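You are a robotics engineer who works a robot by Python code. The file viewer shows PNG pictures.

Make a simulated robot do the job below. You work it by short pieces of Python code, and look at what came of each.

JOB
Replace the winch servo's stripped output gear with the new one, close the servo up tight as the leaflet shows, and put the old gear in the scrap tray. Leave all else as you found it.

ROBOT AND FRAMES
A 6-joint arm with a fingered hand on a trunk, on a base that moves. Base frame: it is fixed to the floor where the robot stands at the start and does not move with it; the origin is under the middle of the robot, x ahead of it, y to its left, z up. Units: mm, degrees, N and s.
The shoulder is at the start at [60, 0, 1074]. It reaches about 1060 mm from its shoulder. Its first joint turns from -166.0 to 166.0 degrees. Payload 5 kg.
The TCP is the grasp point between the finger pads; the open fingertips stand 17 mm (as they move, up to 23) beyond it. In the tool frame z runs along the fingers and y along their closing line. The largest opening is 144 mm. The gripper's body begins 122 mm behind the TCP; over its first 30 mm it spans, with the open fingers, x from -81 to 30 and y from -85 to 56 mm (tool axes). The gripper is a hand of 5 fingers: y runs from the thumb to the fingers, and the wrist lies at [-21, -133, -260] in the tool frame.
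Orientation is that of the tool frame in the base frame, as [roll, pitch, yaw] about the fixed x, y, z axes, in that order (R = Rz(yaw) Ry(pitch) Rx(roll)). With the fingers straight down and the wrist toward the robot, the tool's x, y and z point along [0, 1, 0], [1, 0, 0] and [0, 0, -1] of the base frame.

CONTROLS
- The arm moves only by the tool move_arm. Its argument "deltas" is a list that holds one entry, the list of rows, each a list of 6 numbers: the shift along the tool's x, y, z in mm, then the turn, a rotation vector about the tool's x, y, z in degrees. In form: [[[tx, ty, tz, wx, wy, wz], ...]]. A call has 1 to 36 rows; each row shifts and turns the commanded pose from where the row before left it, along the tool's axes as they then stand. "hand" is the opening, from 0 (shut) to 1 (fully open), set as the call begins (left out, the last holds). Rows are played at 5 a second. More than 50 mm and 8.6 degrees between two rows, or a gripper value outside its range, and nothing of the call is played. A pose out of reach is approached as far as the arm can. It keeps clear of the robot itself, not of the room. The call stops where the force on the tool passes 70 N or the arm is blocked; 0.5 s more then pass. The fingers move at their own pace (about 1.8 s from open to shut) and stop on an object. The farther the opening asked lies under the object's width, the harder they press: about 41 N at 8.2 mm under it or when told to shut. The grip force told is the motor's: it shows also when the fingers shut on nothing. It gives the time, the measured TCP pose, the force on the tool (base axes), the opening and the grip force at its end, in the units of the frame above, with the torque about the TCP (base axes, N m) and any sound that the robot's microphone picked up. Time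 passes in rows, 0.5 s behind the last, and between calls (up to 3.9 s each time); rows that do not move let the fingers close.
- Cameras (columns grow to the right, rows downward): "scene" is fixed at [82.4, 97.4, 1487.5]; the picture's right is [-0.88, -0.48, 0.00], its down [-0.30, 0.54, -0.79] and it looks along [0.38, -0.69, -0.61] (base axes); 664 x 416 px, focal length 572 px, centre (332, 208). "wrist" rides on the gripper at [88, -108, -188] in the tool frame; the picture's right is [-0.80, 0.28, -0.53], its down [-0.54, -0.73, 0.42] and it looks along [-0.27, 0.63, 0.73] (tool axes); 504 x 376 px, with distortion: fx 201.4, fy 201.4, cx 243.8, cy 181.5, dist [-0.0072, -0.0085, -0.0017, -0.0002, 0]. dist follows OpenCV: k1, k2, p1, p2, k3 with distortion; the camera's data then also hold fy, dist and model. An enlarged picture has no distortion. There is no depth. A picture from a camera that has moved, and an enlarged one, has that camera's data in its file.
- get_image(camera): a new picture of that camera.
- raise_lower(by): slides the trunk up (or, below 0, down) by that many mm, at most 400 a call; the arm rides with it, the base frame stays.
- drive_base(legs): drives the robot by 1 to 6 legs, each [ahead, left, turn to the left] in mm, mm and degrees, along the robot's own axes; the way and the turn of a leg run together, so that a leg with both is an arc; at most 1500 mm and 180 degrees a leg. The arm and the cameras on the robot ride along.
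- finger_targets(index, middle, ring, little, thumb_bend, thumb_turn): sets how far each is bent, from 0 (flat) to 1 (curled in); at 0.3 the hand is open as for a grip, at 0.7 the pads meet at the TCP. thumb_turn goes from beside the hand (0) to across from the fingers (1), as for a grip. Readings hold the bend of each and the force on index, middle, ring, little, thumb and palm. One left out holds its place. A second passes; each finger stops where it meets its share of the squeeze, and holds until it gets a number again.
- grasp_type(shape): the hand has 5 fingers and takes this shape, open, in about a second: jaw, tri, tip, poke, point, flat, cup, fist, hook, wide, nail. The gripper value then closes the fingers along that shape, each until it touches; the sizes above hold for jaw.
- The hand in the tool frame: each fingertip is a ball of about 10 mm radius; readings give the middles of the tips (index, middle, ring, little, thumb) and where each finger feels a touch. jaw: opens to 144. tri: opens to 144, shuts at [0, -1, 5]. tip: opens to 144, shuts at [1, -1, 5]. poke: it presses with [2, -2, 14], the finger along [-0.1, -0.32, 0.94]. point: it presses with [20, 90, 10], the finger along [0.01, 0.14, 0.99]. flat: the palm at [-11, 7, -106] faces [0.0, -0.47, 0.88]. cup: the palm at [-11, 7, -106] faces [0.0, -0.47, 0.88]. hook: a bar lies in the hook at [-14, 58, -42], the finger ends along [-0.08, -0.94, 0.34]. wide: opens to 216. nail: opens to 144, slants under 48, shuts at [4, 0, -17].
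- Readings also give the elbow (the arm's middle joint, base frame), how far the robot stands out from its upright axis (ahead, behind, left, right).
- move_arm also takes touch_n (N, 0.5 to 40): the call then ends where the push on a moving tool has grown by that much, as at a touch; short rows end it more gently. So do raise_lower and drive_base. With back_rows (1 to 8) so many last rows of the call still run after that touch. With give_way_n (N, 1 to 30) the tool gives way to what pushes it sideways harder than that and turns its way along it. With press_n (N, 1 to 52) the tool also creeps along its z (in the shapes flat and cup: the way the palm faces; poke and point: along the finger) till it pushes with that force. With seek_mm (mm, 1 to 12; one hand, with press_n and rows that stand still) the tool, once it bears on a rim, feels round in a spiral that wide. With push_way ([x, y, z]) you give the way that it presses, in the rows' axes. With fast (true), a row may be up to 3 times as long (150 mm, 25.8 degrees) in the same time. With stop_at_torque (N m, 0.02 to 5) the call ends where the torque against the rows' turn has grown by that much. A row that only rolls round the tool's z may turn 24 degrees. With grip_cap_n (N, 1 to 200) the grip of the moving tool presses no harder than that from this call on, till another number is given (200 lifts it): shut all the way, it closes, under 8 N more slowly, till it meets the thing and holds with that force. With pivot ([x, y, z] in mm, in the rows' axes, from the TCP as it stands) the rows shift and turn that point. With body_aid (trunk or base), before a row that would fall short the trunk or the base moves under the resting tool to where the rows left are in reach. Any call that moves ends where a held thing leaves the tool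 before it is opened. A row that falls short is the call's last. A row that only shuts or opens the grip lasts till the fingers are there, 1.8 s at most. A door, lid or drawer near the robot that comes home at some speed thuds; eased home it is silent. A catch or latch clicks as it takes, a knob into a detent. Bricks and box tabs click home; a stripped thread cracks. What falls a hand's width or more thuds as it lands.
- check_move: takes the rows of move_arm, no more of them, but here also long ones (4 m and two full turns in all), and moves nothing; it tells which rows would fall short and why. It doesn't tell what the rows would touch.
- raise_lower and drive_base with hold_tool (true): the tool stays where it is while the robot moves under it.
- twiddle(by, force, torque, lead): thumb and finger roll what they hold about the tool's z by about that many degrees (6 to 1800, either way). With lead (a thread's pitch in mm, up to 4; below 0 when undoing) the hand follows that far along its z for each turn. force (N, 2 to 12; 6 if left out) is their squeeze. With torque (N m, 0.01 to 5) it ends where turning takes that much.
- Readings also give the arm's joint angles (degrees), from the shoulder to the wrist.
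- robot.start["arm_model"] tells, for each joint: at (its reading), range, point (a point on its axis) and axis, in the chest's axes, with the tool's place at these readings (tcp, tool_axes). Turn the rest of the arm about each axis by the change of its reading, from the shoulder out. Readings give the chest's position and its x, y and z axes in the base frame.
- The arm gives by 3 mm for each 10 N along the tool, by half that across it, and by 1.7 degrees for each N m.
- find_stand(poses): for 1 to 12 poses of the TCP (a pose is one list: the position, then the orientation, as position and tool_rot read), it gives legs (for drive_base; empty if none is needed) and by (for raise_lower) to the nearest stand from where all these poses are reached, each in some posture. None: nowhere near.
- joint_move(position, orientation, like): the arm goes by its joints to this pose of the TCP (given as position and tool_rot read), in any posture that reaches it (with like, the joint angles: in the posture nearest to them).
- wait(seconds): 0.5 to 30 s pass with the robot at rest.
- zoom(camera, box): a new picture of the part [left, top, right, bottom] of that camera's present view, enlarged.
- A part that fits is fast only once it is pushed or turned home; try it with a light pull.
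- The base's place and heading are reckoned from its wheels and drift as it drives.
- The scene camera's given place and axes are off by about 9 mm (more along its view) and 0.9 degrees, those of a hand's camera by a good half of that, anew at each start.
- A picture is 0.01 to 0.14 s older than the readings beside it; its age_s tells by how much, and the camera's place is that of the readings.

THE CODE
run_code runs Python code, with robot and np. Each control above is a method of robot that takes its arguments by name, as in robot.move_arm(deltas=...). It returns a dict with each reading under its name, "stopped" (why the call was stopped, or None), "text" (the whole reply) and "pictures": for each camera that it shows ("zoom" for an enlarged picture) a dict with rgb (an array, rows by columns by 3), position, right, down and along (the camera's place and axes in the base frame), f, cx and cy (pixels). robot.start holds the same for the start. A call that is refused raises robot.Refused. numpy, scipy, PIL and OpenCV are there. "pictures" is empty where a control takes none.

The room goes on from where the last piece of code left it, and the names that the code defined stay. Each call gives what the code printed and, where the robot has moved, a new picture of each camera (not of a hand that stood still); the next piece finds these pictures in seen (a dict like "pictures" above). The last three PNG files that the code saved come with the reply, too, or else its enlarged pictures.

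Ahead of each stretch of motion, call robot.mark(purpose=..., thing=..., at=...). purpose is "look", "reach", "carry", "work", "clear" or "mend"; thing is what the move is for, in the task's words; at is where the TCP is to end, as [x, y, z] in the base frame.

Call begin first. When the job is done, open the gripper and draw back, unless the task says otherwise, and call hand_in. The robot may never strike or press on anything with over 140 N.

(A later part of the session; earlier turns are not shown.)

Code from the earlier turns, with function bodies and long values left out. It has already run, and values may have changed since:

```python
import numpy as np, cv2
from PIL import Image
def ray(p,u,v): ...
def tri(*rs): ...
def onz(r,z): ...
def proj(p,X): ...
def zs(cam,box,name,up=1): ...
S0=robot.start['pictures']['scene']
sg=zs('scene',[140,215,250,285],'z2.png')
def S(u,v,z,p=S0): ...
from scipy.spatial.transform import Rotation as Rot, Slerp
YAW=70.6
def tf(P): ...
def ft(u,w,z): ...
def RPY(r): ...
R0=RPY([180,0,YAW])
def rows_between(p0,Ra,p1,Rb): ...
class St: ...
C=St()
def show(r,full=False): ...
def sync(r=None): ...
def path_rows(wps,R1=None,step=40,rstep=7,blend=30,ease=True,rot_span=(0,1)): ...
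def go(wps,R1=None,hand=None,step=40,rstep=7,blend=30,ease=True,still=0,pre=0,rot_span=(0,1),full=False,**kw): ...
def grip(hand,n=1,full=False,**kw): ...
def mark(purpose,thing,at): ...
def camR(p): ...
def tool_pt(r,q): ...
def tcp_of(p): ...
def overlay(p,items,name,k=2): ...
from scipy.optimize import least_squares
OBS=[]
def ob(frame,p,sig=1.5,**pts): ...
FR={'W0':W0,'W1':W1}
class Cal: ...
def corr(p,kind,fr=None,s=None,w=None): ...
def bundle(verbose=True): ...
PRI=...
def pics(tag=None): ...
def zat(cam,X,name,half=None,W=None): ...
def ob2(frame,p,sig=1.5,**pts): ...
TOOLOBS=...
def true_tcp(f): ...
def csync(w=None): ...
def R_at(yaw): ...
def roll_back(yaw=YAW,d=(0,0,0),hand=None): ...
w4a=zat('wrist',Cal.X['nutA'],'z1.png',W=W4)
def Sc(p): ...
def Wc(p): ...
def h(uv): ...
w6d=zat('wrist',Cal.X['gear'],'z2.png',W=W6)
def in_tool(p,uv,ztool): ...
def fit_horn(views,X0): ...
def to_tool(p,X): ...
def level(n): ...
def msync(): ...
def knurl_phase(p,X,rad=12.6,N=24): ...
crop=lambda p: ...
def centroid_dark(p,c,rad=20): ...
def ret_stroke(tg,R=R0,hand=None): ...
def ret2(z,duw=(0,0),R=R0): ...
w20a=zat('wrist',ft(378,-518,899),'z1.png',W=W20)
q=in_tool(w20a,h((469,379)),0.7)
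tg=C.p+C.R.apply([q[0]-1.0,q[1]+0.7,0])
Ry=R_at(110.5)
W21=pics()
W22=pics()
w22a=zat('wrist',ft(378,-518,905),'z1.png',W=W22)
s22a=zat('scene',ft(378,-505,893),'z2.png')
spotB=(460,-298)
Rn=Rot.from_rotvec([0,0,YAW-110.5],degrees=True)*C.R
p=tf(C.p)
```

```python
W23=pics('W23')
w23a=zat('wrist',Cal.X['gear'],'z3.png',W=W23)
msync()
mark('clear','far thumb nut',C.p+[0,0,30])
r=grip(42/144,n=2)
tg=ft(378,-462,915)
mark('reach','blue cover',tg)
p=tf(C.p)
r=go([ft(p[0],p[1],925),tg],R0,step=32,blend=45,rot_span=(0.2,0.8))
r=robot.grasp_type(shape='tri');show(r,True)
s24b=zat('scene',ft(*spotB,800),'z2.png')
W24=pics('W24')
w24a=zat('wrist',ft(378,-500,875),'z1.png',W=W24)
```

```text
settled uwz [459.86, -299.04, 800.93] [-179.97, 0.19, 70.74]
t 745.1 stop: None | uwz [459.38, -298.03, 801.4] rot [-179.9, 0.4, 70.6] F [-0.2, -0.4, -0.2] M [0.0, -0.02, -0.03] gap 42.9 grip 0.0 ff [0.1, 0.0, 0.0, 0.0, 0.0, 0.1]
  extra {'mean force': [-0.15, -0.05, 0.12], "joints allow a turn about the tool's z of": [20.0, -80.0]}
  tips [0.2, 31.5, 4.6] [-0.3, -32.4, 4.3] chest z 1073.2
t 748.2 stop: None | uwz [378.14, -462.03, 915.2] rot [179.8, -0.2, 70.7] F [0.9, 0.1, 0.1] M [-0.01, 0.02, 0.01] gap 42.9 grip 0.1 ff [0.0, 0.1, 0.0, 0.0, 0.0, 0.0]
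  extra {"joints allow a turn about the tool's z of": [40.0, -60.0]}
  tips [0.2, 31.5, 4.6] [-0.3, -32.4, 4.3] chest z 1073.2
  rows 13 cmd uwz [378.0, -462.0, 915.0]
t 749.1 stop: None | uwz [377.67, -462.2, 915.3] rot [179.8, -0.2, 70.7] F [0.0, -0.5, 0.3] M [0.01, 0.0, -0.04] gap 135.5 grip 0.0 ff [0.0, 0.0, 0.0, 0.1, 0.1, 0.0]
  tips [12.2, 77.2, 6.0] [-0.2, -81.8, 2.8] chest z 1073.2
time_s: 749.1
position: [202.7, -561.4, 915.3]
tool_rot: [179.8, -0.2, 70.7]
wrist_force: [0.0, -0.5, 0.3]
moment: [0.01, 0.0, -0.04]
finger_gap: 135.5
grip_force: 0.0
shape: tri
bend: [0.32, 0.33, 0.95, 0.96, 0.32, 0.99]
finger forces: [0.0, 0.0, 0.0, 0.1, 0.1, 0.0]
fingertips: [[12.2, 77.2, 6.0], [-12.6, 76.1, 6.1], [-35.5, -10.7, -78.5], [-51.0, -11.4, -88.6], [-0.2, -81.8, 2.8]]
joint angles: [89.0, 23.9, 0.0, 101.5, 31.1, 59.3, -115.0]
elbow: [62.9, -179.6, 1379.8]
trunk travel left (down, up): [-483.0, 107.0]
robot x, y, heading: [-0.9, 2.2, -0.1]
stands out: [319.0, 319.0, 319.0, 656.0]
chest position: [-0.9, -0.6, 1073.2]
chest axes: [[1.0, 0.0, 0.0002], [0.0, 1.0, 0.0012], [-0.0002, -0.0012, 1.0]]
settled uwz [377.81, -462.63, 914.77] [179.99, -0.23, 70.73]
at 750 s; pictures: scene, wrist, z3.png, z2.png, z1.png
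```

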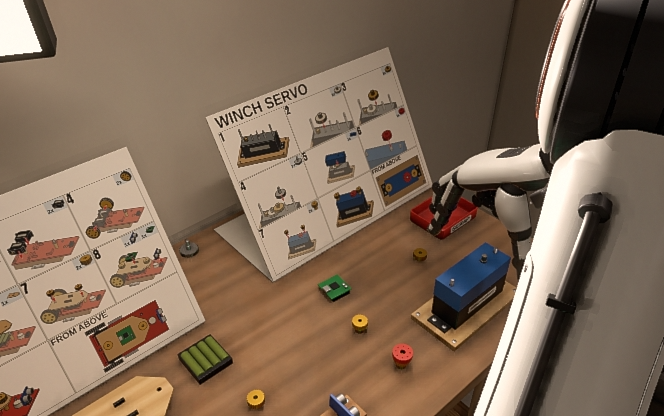

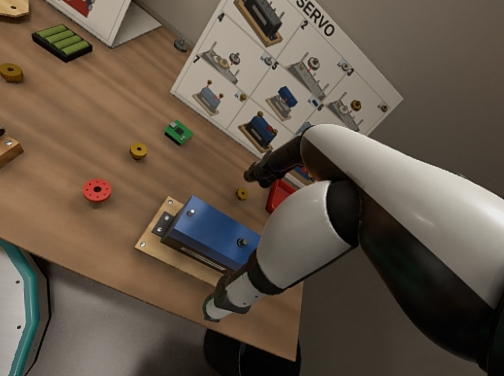

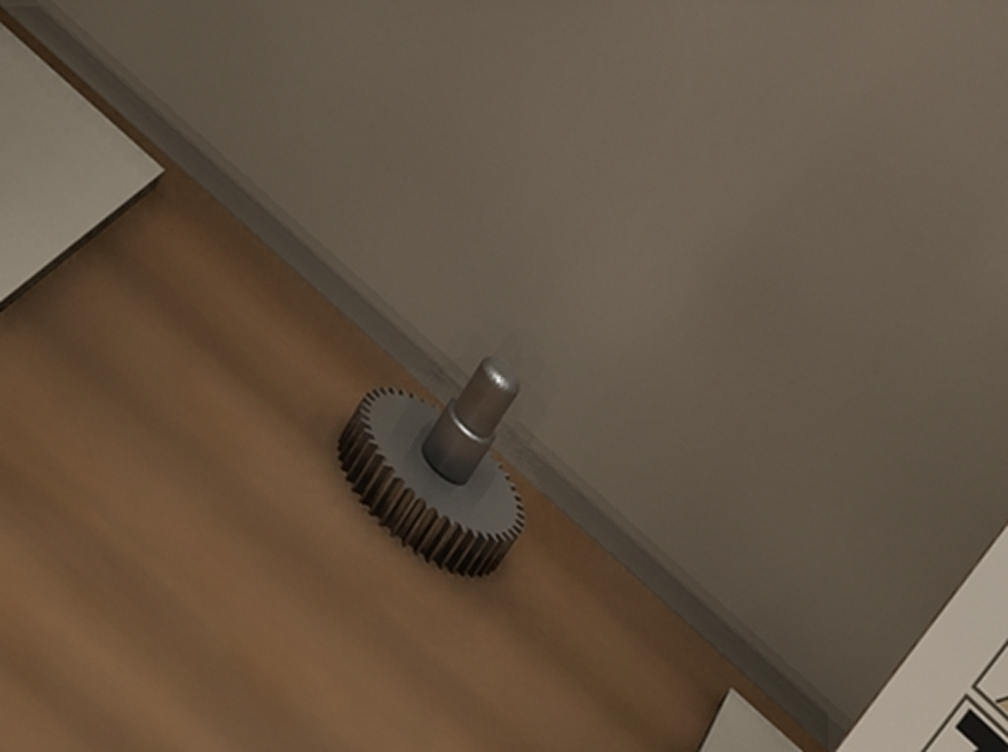

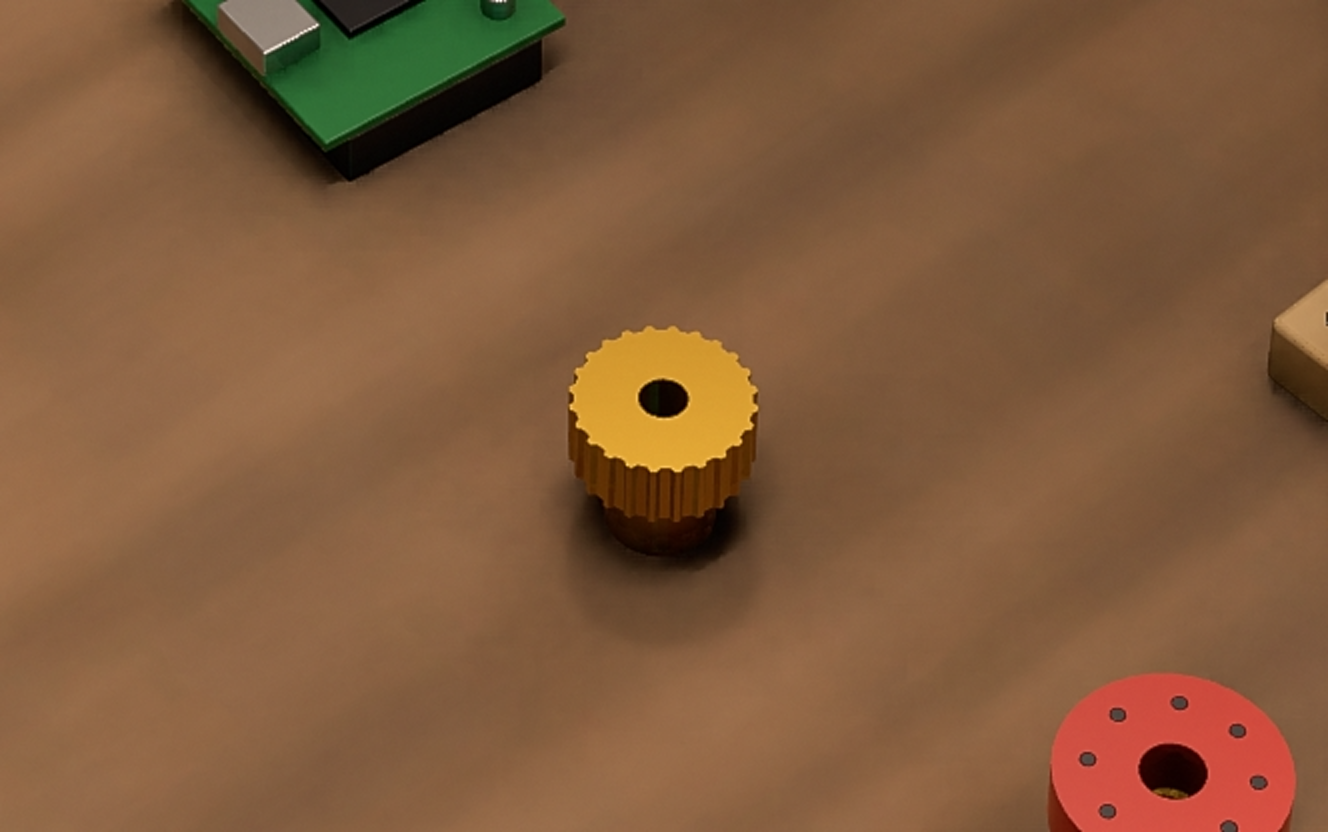

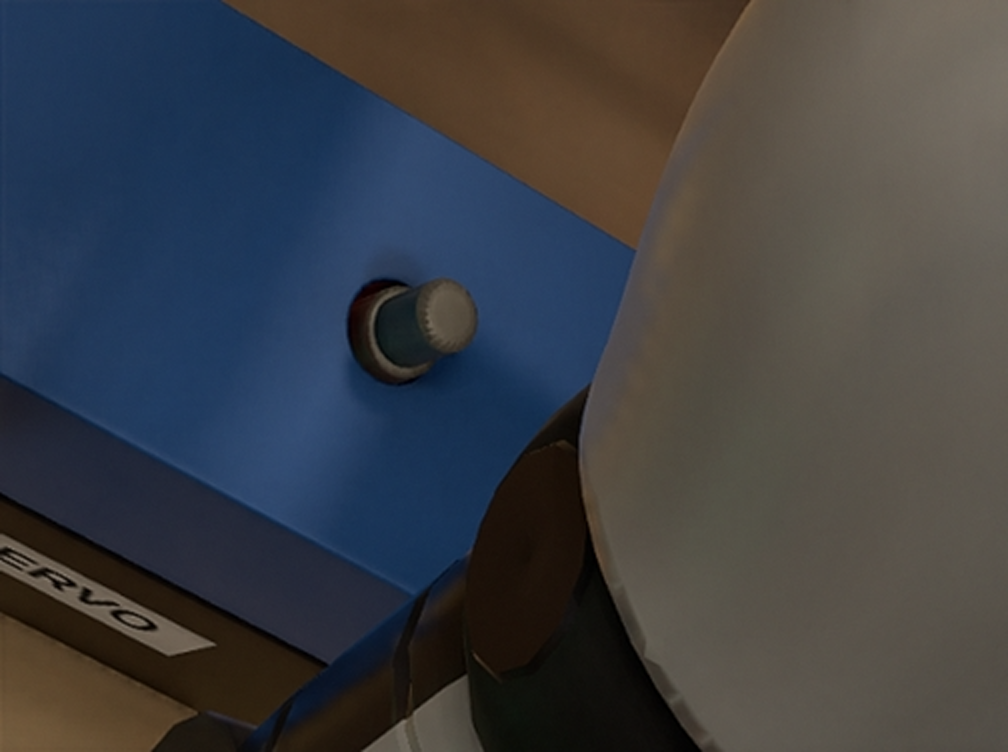

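```python
ob2('W23',w23a,sig=1.5,gear=(501,372),l2back=(163,171),l1back=(731,689))
ob2('W6',w6d,sig=1.5,l2back=(274,234)); ob('S',sg,sig=1.5,l1back=(444,88))
ob2('S',s24b,sig=.7,parkB=(663,398))
ob2('W24',w24a,sig=1,horn=(448,316))
R0=RPY([180,0,70.8])
tg=ft(378.3,-464.2,862)
mark('reach','blue cover',tg)
r=go([ft(378.3,-464.2,890),tg],R0,hand=62/144,step=9,blend=10,still=1)
W25=pics('W25')
w25a=zat('wrist',ft(378,-430,860),'z1.png',W=W25,half=1.5);s25a=zat('scene',ft(378,-464,865),'z2.png')
```

```text
t 751.6 stop: None | uwz [378.82, -464.87, 861.3] rot [179.8, -0.2, 70.7] F [-0.5, 0.5, 0.1] M [0.01, 0.03, 0.0] gap 61.8 grip 0.0 ff [0.1, 0.1, 0.0, 0.0, 0.0, 0.0]
  extra {"joints allow a turn about the tool's z of": [50.0, -60.0]}
  tips [12.3, 41.2, 5.6] [-0.8, -42.9, 4.0] chest z 1073.2
  rows 10 cmd uwz [378.3, -464.2, 862.0]
settled uwz [378.86, -463.8, 860.48] [179.86, -0.39, 70.73]
at 752 s; pictures: scene, wrist, z1.png, z2.png
```

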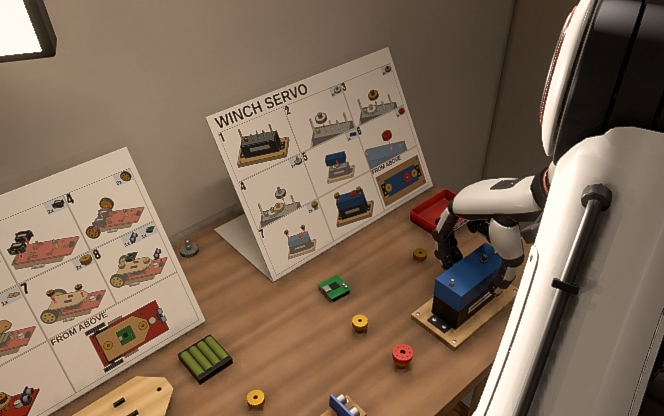

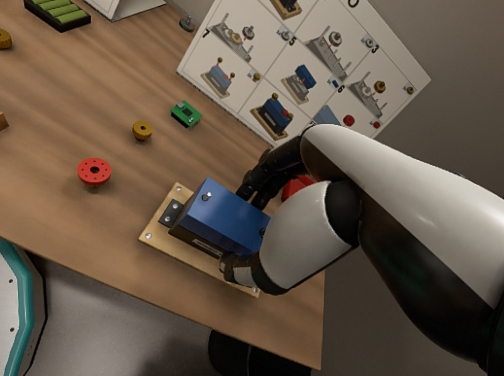

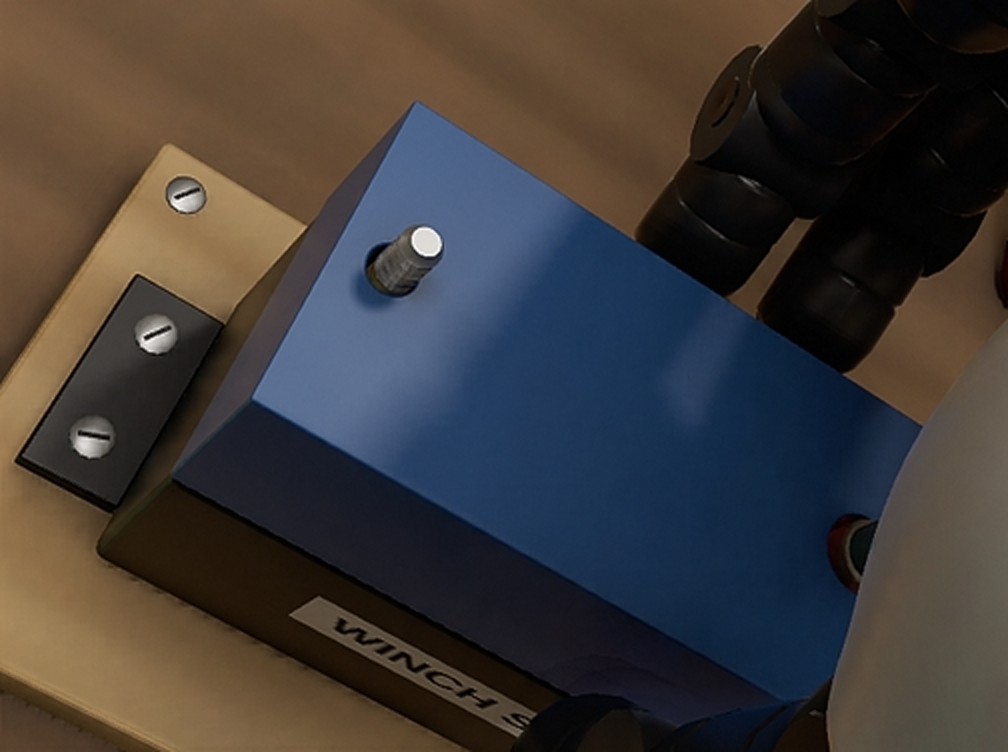

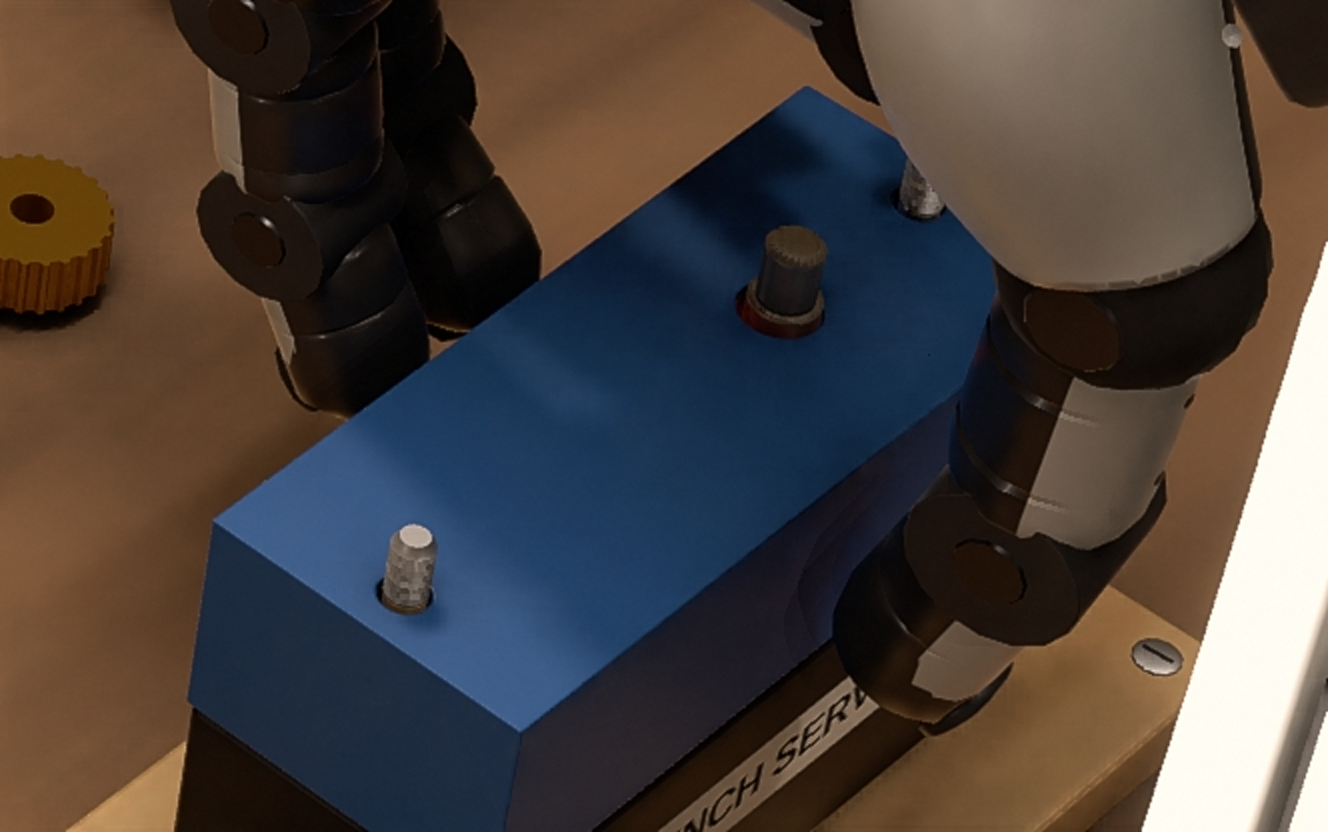

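```python
ob2('W25',w25a,sig=.7,studA=(426,241),sb=(186,194),tabb=(156,334),tabf=(92,437))
mark('carry','blue cover',ft(500,-200,807))
r=grip(0,n=4,grip_cap_n=14);print(r['fingertips'])
Wg=pics();cover_grip=(C.p.copy(),C.R,r,Wg)
wg_a=zat('wrist',ft(378,-430,860),'z1.png',W=Wg,half=1.5)
r=go([C.p+[0,0,16]],step=2.5,ease=False,touch_n=8)
W26=pics()
w26a=zat('wrist',ft(378,-430,875),'z3.png',W=W26,half=1.5);s26a=zat('scene',ft(378,-464,865),'z2.png')
```

```text
t 753.5 stop: None | uwz [378.51, -465.5, 861.6] rot [179.9, -0.2, 71.0] F [0.2, 0.3, -0.2] M [0.0, -0.02, -0.06] gap 44.9 grip 14.0 ff [7.6, 5.6, 0.0, 0.1, 13.6, 0.0]
  extra {'mean force': [-0.14, -0.2, -0.01], 'touch': [[13.3, 24.1, 6.2], [-11.3, 24.1, 5.7], None, None, [0.4, -26.1, 4.3]], "joints allow a turn about the tool's z of": [50.0, -60.0]}
  tips [13.0, 31.3, 7.0] [0.9, -34.3, 4.3] chest z 1073.2
[[13.0, 31.3, 7.0], [-11.9, 32.2, 4.8], [-35.1, -8.4, -90.4], [-51.9, -8.7, -98.6], [0.9, -34.3, 4.3]]
settled uwz [378.97, -465.12, 861.46] [179.9, -0.48, 71.04]
t 755.3 stop: None | uwz [376.9, -465.75, 878.0] rot [179.9, -0.2, 71.1] F [-0.3, -0.8, -0.2] M [-0.01, -0.02, -0.01] gap 44.2 grip 13.6 ff [7.1, 6.3, 0.0, 0.0, 13.5, 0.0]
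  extra {'touch': [[12.8, 23.3, 6.2], [-11.4, 23.5, 5.6], None, None, [0.4, -26.5, 4.1]], "joints allow a turn about the tool's z of": [40.0, -60.0]}
  tips [13.0, 31.3, 7.0] [0.9, -34.3, 4.3] chest z 1073.2
  rows 7 cmd uwz [378.3, -464.2, 878.0]
settled uwz [379.29, -465.16, 876.39] [179.83, -0.28, 71.07]
at 755 s; pictures: scene, wrist, z1.png, z3.png, z2.png
```

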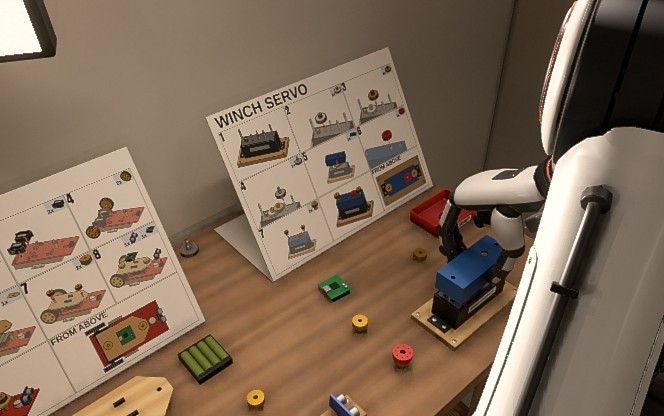

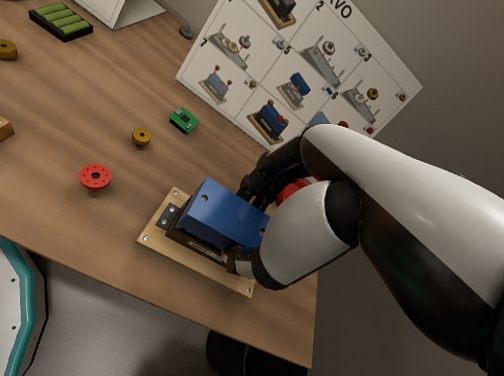

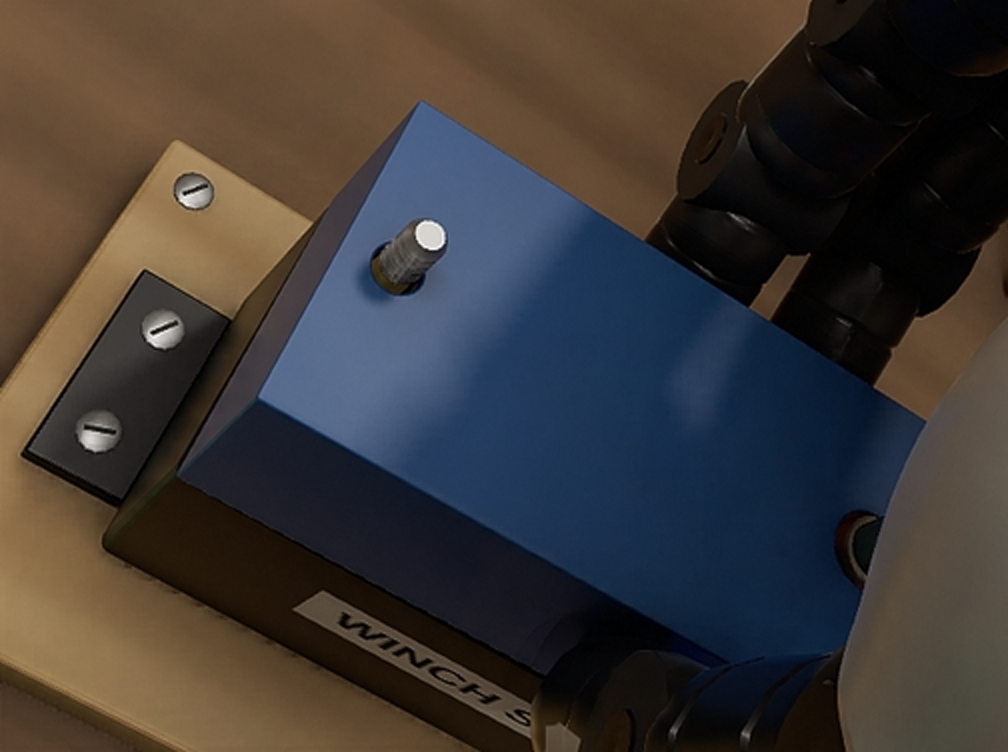

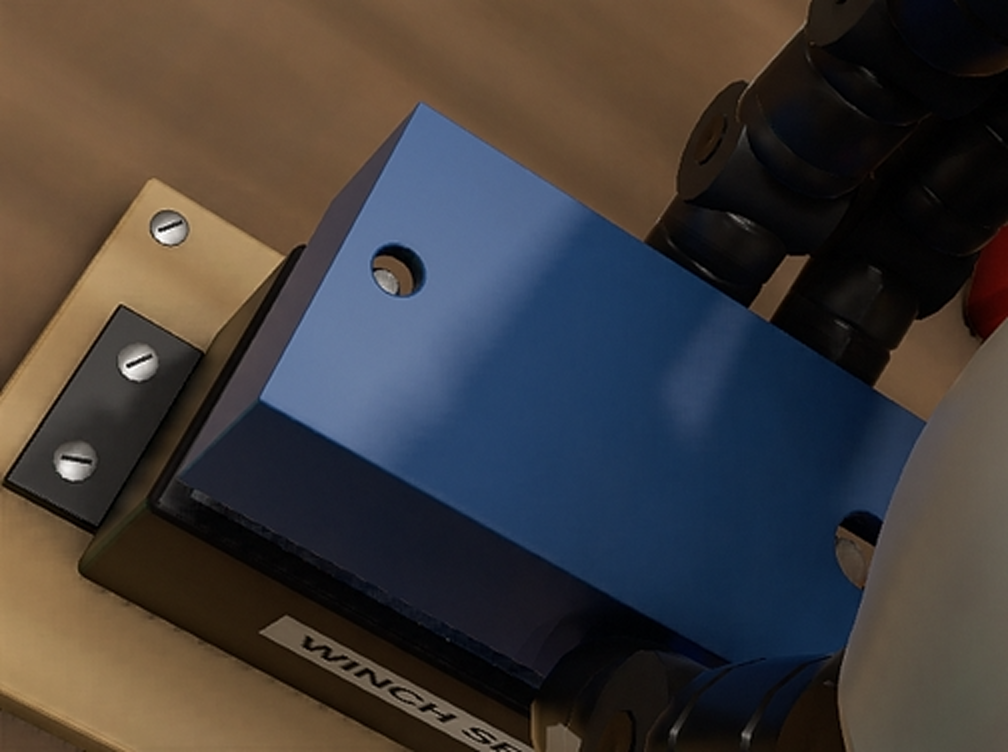

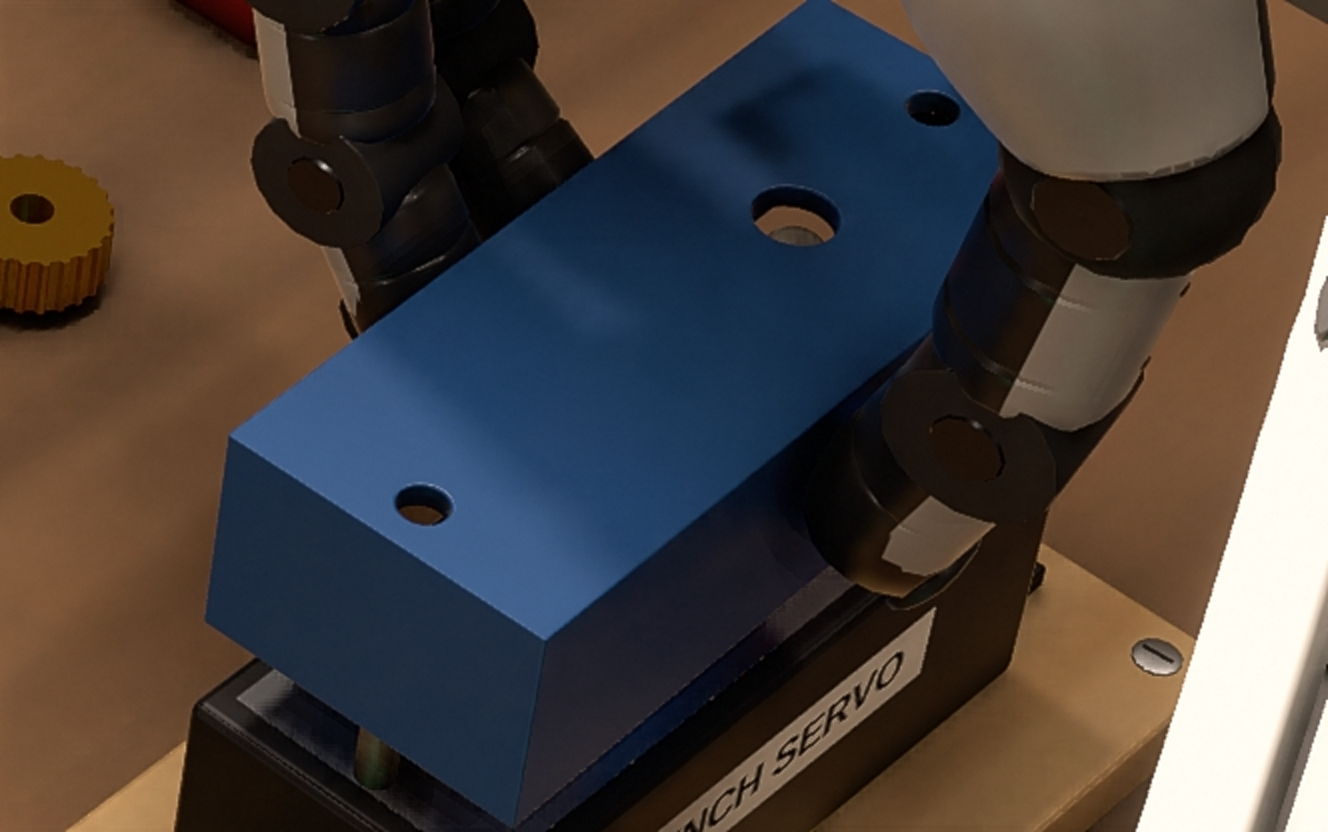

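```python
spotC=(500,-200)
r=go([ft(378.3,-464.2,912)],step=9,ease=False,touch_n=8)
if not r['stopped']:
    r=go([ft(378.3,-464.2,930),ft(*spotC,890),ft(*spotC,813)],step=30,blend=35)
    r=go([ft(*spotC,800)],step=1.3,ease=False,touch_n=2.5)
W27=pics()
s27a=zat('scene',ft(378,-464,850),'z2.png');s27b=zat('scene',ft(*spotC,800),'z1.png',half=1.3)
```

```text
t 757.1 stop: None | uwz [378.08, -463.96, 912.1] rot [179.9, -0.1, 71.1] F [-0.5, 0.5, -1.7] M [-0.04, 0.02, 0.0] gap 45.1 grip 13.7 ff [7.2, 5.8, 0.0, 0.0, 13.0, 0.0]
  extra {'touch': [[13.0, 24.3, 5.7], [-12.4, 24.3, 5.3], None, None, [1.4, -26.7, 4.5]], "joints allow a turn about the tool's z of": [40.0, -60.0]}
  tips [13.0, 31.3, 7.0] [1.2, -34.3, 3.7] chest z 1073.1
  rows 4 cmd uwz [378.3, -464.2, 912.0]
t 760.7 stop: None | uwz [498.78, -198.28, 811.8] rot [180.0, -0.2, 71.1] F [-0.8, 0.2, 0.0] M [0.01, -0.02, -0.02] gap 45.1 grip 13.9 ff [7.1, 5.8, 0.0, 0.0, 12.9, 0.1]
  extra {'touch': [[12.8, 24.2, 5.6], [-11.5, 23.5, 4.2], None, None, [1.1, -25.9, 3.8]], "joints allow a turn about the tool's z of": [10.0, -90.0]}
  tips [13.0, 31.3, 7.0] [1.2, -34.3, 3.7] chest z 1074.1
  rows 16 cmd uwz [500.0, -200.0, 813.0]
t 763.0 stop: stopped in row 9: the force on the tool changed by as much as was asked; the commanded pose now lies on the row's line, as far along as the tool got | uwz [498.28, -200.16, 805.4] rot [179.9, -0.2, 71.0] F [0.2, -1.0, -1.0] M [0.01, 0.02, 0.01] gap 44.1 grip 13.8 ff [7.3, 5.8, 0.0, 0.0, 12.9, 0.1]
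  extra {'touch': [[12.1, 24.6, 6.3], [-11.6, 22.7, 4.8], None, None, [1.0, -26.7, 3.1]], "joints allow a turn about the tool's z of": [10.0, -90.0], 'stopped in row 9': "the force on the tool changed by as much as was asked; the commanded pose now lies on the row's line, as far along as the tool got"}
  tips [11.5, 31.6, 5.9] [1.8, -35.5, 4.2] chest z 1074.0
  rows 10 cmd uwz [498.28, -200.16, 805.4]
settled uwz [499.84, -198.79, 804.65] [179.89, -0.43, 71.12]
at 763 s; pictures: scene, wrist, z2.png, z1.png
```

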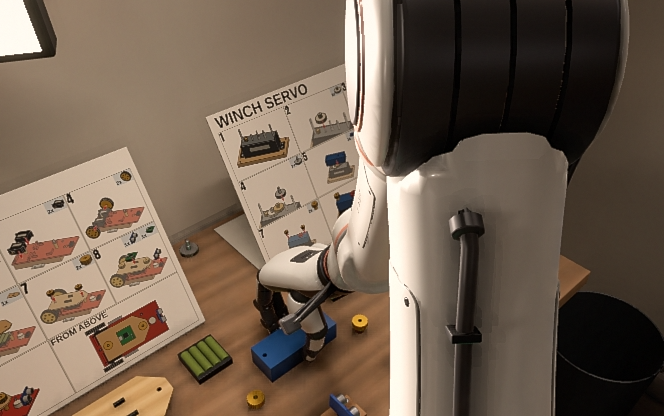

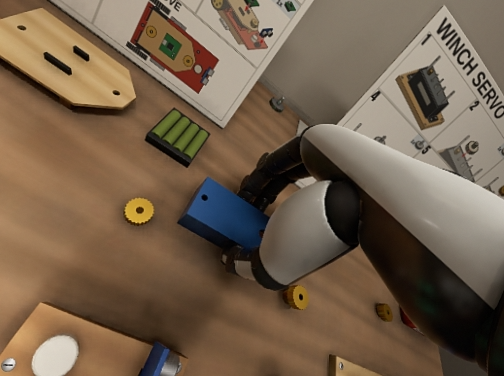

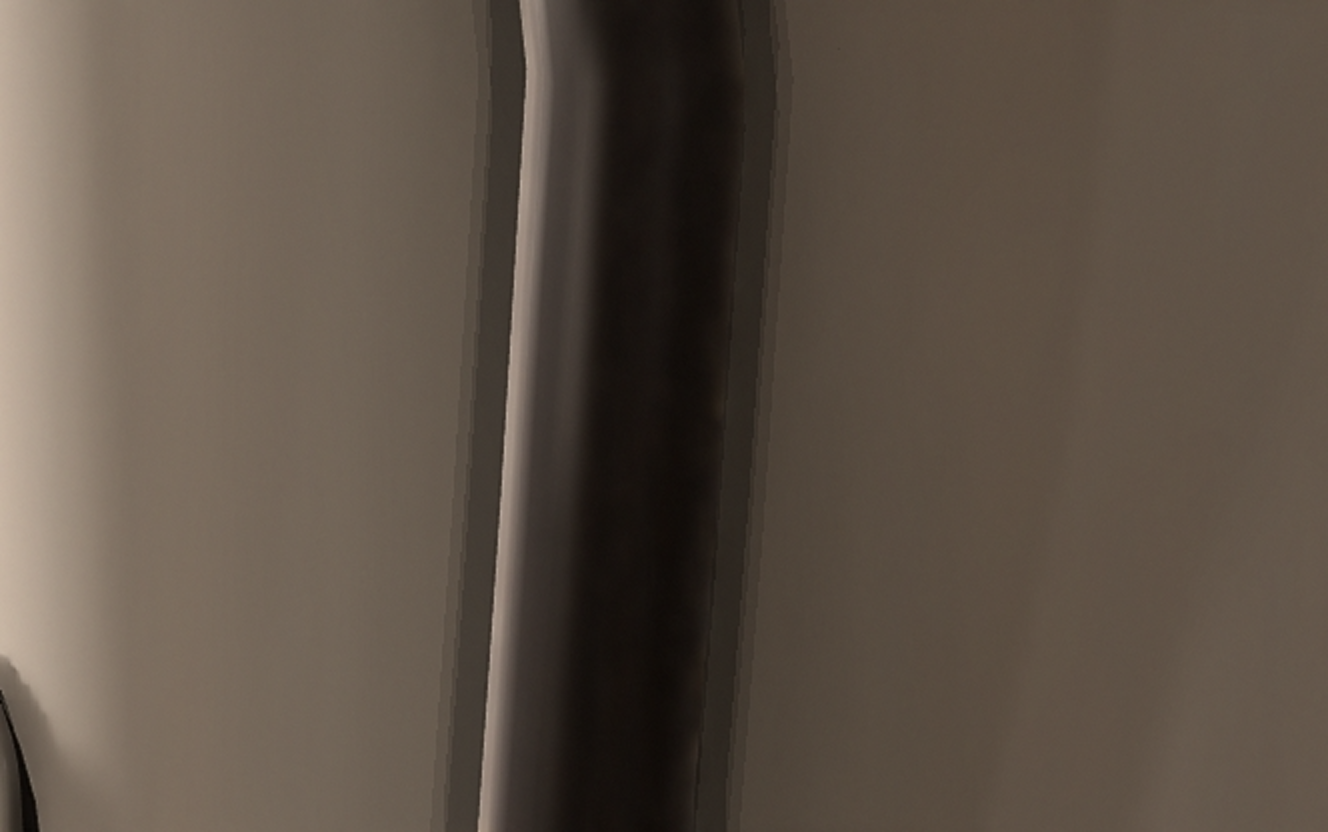

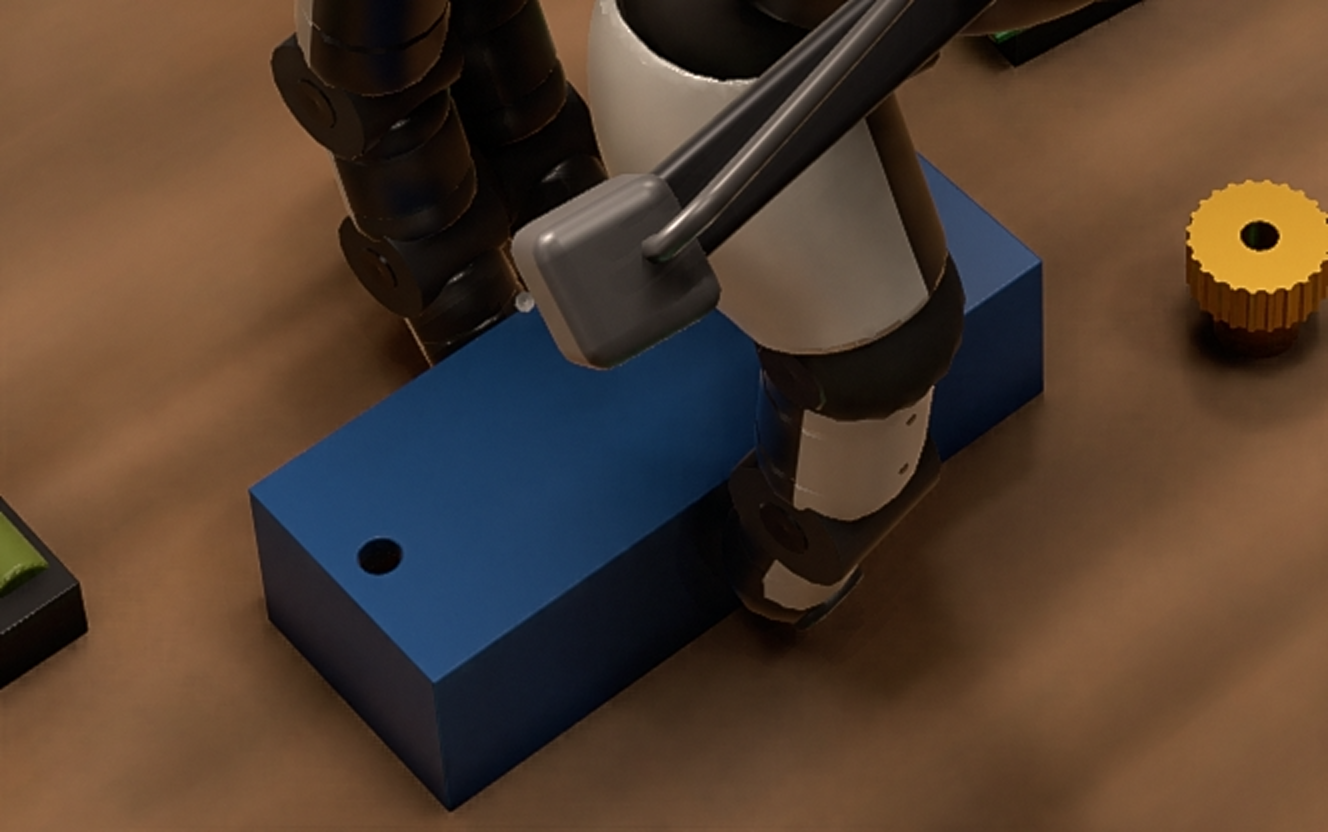

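```python
FR['W27']=W27
w27a=zat('wrist',Cal.X['gear'],'z1.png',W=W27)
w27b=zs('wrist',[200,0,480,170],'z2.png');Image.fromarray(cv2.resize(w27b['rgb'],None,fx=2,fy=2,interpolation=cv2.INTER_CUBIC)).save('z2.png')
s27c=zat('scene',Cal.X['gear'],'z3.png')
```

```text
at 763 s; pictures: z1.png, z2.png, z3.png
```

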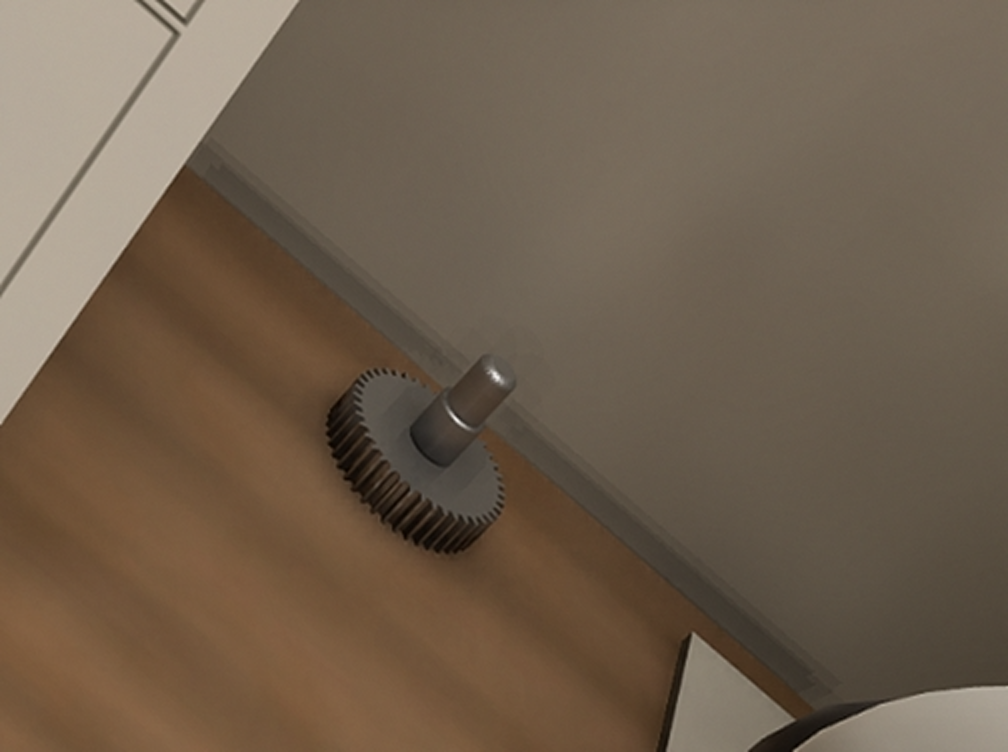

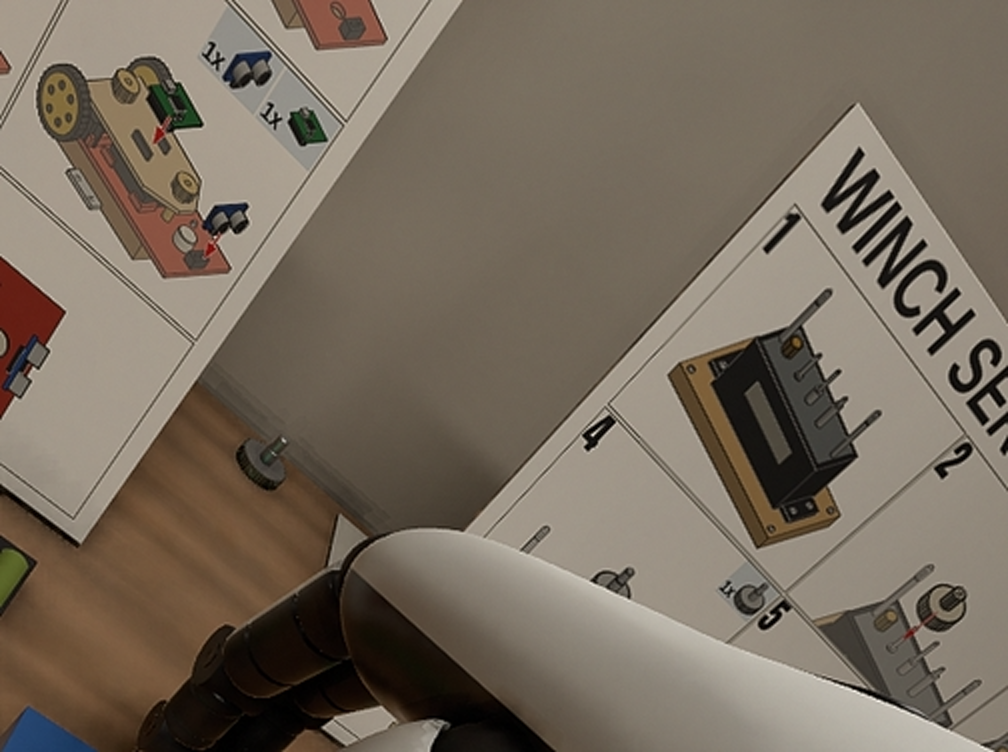

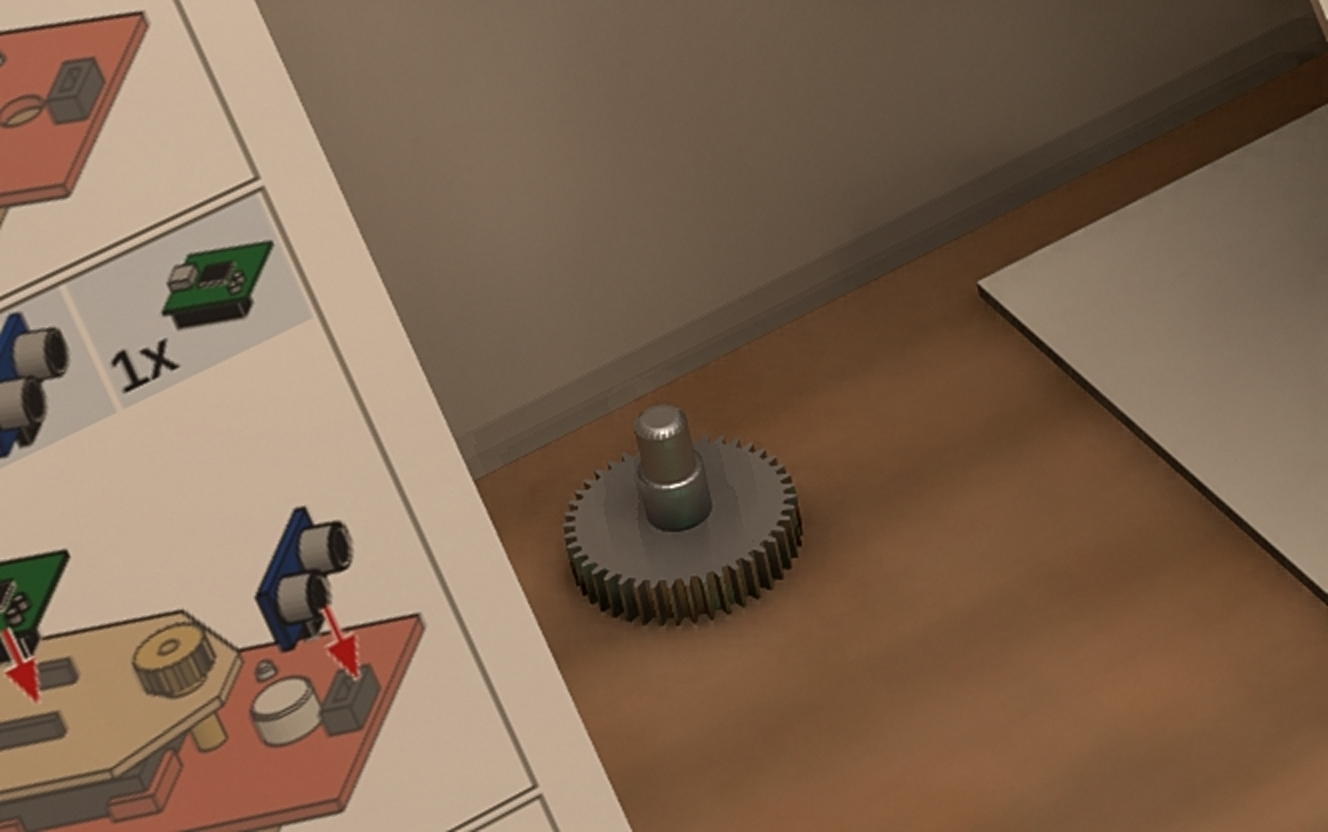

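```python
ob2('W27',w27a,sig=1.2,gear=(497,370),l1back=(692,632))
ob2('S',s27c,sig=1,gear=(660,417),l1back=(977,284))
ob2('W27',w27b,sig=1.2,l1top=(859,102),l2=(79,542),l2in=(75,518))
ob('S',S0,sig=1,l1top=(206.5,116.5))
import inspect
def bundle(verbose=True,only=None):
    names=sorted({o[2] for o in OBS});frs=[f for f in FR if any(o[0]==f for o in OBS)]
    X0={}
    for n in names:
        rs=[ray(o[1],*o[3]) for o in OBS if o[2]==n]
        fs={o[0] for o in OBS if o[2]==n}
        X0[n]=Cal.X[n] if n in Cal.X else (tri(*rs)[0] if len(fs)>1 else onz(rs[0],ZH.get(n,880)))
    x0=np.r_[Cal.s,Cal.w,np.concatenate([Cal.fr.get(f,np.zeros(6)) for f in frs]),np.concatenate([X0[n] for n in names])]
    def unpack(x):
        return x[:6],x[6:12],{f:x[12+6*i:18+6*i] for i,f in enumerate(frs)},{n:x[12+6*len(frs)+3*i:][:3] for i,n in enumerate(names)}
    def res(x,lab=False):
        s,w,fr,X=unpack(x);out=[s/np.r_[5,5,8,.55,.55,.55],w/np.r_[3,3,4,.33,.33,.33]];L=[]
        for f in frs: out.append(fr[f]/np.r_[.9,.9,.8,.12,.12,.12])
        cache={}
        def cp(f,p):
            if f not in cache: cache[f]=corr(p,'S' if f=='S' else 'W',fr.get(f),s,w)
            q=dict(p)
            for k in ('position','right','down','along'): q[k]=cache[f][k]
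            return q
        for f,p,n,uv,sg_ in OBS:
            e=proj(cp(f,p),X[n])-uv;out.append(e/sg_);L.append((f,n,e))
        for f,p,wf,q,uv,sg_ in TOOLOBS:
            tp,tR=tcp_of(FR[wf]);Pq=tp+fr[wf][:3]+(Rot.from_rotvec(fr[wf][3:],degrees=True)*tR).apply(q)
            e=proj(cp(f,p),Pq)-uv;out.append(e/sg_);L.append((f,'tool',e))
        for g in PRI: out.append(np.atleast_1d(g(X)))
        for n in names: out.append((X[n]-X0[n])/300)
        return L if lab else np.concatenate(out)
    o=least_squares(res,x0,max_nfev=15)
    Cal.s,Cal.w,Cal.fr,Cal.X=unpack(o.x)
    cov=np.linalg.inv(o.jac.T@o.jac);sd=unpack(np.sqrt(np.diag(cov)))
    if verbose:
        print('cost',o.cost,'s',Cal.s.round(2).tolist(),'w',Cal.w.round(2).tolist())
        print([(f,n,e.round(1).tolist()) for f,n,e in res(o.x,True) if np.abs(e).max()>2.5])
        for n in (only or names): print(n,tf(Cal.X[n]),sd[3][n])
ZH={'parkB':803,'tabR':796,'lidlowFR':836}
PRI+=[lambda X:np.array([X['parkB'][2]-X['parkA'][2],X['studB'][2]-X['studA'][2],X['tabR'][2]-X['tabf'][2],X['lidlowFR'][2]-X['lidlowFL'][2],X['l1back'][2]-X['l2back'][2]])/0.3]
bundle()
print({k:v[:3].round(1).tolist() for k,v in Cal.fr.items()})
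```

```text
cost 32.39914069548835 s [-0.45, -1.39, -9.87, -0.4, -0.48, 0.05] w [0.01, -1.45, -0.23, -0.01, -0.2, -0.15]
[('W1', 'tool', [5.1, -0.2]), ('S', 'tool', [-3.0, 0.6]), ('S', 'tool', [0.8, -4.5]), ('W2', 'tool', [-1.9, 2.9])]
gear [ 803.4 -190.8  805.9] [2.  1.6 1.7]
horn [ 378.  -486.4  881.6] [0.6 0.8 1.1]
l1 [ 635.1 -258.4  783.7] [1.7 1.4 1.8]
l1back [ 824.  -256.7  782.6] [2.2 2.  2. ]
l1top [ 783.3 -258.  1044.8] [2.7 2.5 1.7]
l2 [ 637.  -122.8  783.7] [1.9 1.4 1.8]
l2back [ 827.2 -122.7  782.5] [2.9 1.7 2. ]
l2in [ 639.9 -114.4  791.6] [2.  1.4 2. ]
lidBL [ 402.2 -400.6  870. ] [0.6 0.8 1.1]
lidBR [ 402.7 -525.7  870. ] [0.7 1.  1.1]
lidFL [ 352.9 -401.   870. ] [0.6 0.8 1.1]
lidFR [ 353.8 -526.1  869.9] [0.6 0.8 1.1]
lidlowFL [ 352.9 -401.3  836.2] [0.6 0.8 1.2]
lidlowFR [ 353.5 -526.4  836.2] [0.7 0.9 1.2]
nut3 [461.  -98.8 795.3] [1.5 1.3 1.6]
nutA [ 377.7 -408.3  893.3] [0.6 0.8 1.1]
nutA2 [ 377.7 -408.4  894.1] [0.6 0.8 1.1]
nutB [ 378.2 -517.1  893.3] [0.6 0.9 1.1]
nutL [ 507.4 -493.1  795.3] [0.9 1.5 1.6]
parkA [ 370.1 -298.1  803.2] [0.8 0.9 1.2]
parkB [ 459.9 -298.   803.2] [0.9 1.  1.2]
sb [ 414.5 -383.5  792.6] [0.7 0.8 1.2]
scr [ 369.5 -187.2  802.6] [1.8 1.4 2.7]
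sf [ 340.7 -383.7  792.6] [0.7 0.9 1.2]
sfr [ 341.3 -543.6  792.6] [0.7 1.1 1.3]
studA [ 377.8 -408.4  880. ] [0.6 0.8 1.1]
studB [ 378.4 -517.3  880. ] [0.7 1.  1.1]
tabR [ 388.6 -536.   796.6] [0.8 0.9 1.2]
tabb [ 387.7 -391.6  796.3] [0.7 0.8 1.3]
tabf [ 367.6 -391.6  796.6] [0.7 0.8 1.2]
{'W0': [0.2, 0.4, 0.2], 'W1': [-1.0, 0.5, 0.2], 'W2': [-0.4, 0.2, 0.2], 'W3': [-0.2, -0.1, 0.2], 'W6': [1.1, 1.8, -0.4], 'W7': [-0.4, -1.6, -0.4], 'W22': [-0.2, -0.5, -0.0], 'W23': [0.1, -0.0, -0.2], 'W24': [0.8, 0.4, -0.0], 'W25': [0.4, -0.6, 0.1], 'W27': [-0.4, -0.6, 0.0]}
at 763 s; pictures: none, as the robot has not moved
```

```python
msync(); cover_park=(C.p.copy(),C.R)
mark('clear','blue cover',C.p+[0,0,40])
r=grip(62/144,n=2)
tg=ft(378.3,-488,915)
mark('reach','old output gear',tg)
p=tf(C.p)
r=go([ft(p[0],p[1],880),ft(385,-380,925),tg],R0,step=34,blend=50,rot_span=(0.2,0.8))
r=robot.grasp_type(shape='tip');show(r)
W28=pics('W28')
w28a=zat('wrist',ft(378,-475,860),'z1.png',W=W28);s28a=zat('scene',ft(378,-464,855),'z2.png');w28b=zat('wrist',ft(378,-420,845),'z3.png',W=W28)
```

```text
t 764.7 stop: None | uwz [498.28, -200.16, 805.5] rot [179.9, -0.1, 71.0] F [-0.1, 0.4, -0.1] M [-0.01, -0.02, 0.03] gap 61.5 grip 0.1 ff [0.1, 0.0, 0.0, 0.1, 0.0, 0.0]
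  extra {'mean force': [0.11, 0.09, 0.07], "joints allow a turn about the tool's z of": [10.0, -90.0]}
  tips [11.6, 40.3, 6.3] [-0.4, -41.1, 4.0] chest z 1074.1
t 768.2 stop: None | uwz [377.4, -487.95, 914.2] rot [179.8, -0.1, 70.6] F [-0.3, 0.0, -1.2] M [-0.01, -0.02, 0.0] gap 61.5 grip 0.1 ff [0.1, 0.1, 0.0, 0.0, 0.0, 0.0]
  extra {"joints allow a turn about the tool's z of": [40.0, -60.0]}
  tips [11.6, 40.3, 6.3] [-0.4, -41.1, 4.0] chest z 1072.9
  rows 15 cmd uwz [378.3, -488.0, 915.0]
t 769.1 stop: None | uwz [377.56, -487.78, 914.2] rot [179.7, 0.1, 70.6] F [0.0, -0.8, 0.1] M [0.01, 0.03, -0.01] gap 139.4 grip 0.1 ff [0.0, 0.0, 0.1, 0.1, 0.0, 0.1]
  tips [0.5, 80.7, 3.9] [0.2, -81.6, 2.2] chest z 1072.9
settled uwz [377.96, -488.22, 914.36] [179.72, -0.18, 70.7]
at 769 s; pictures: scene, wrist, z1.png, z2.png, z3.png
```

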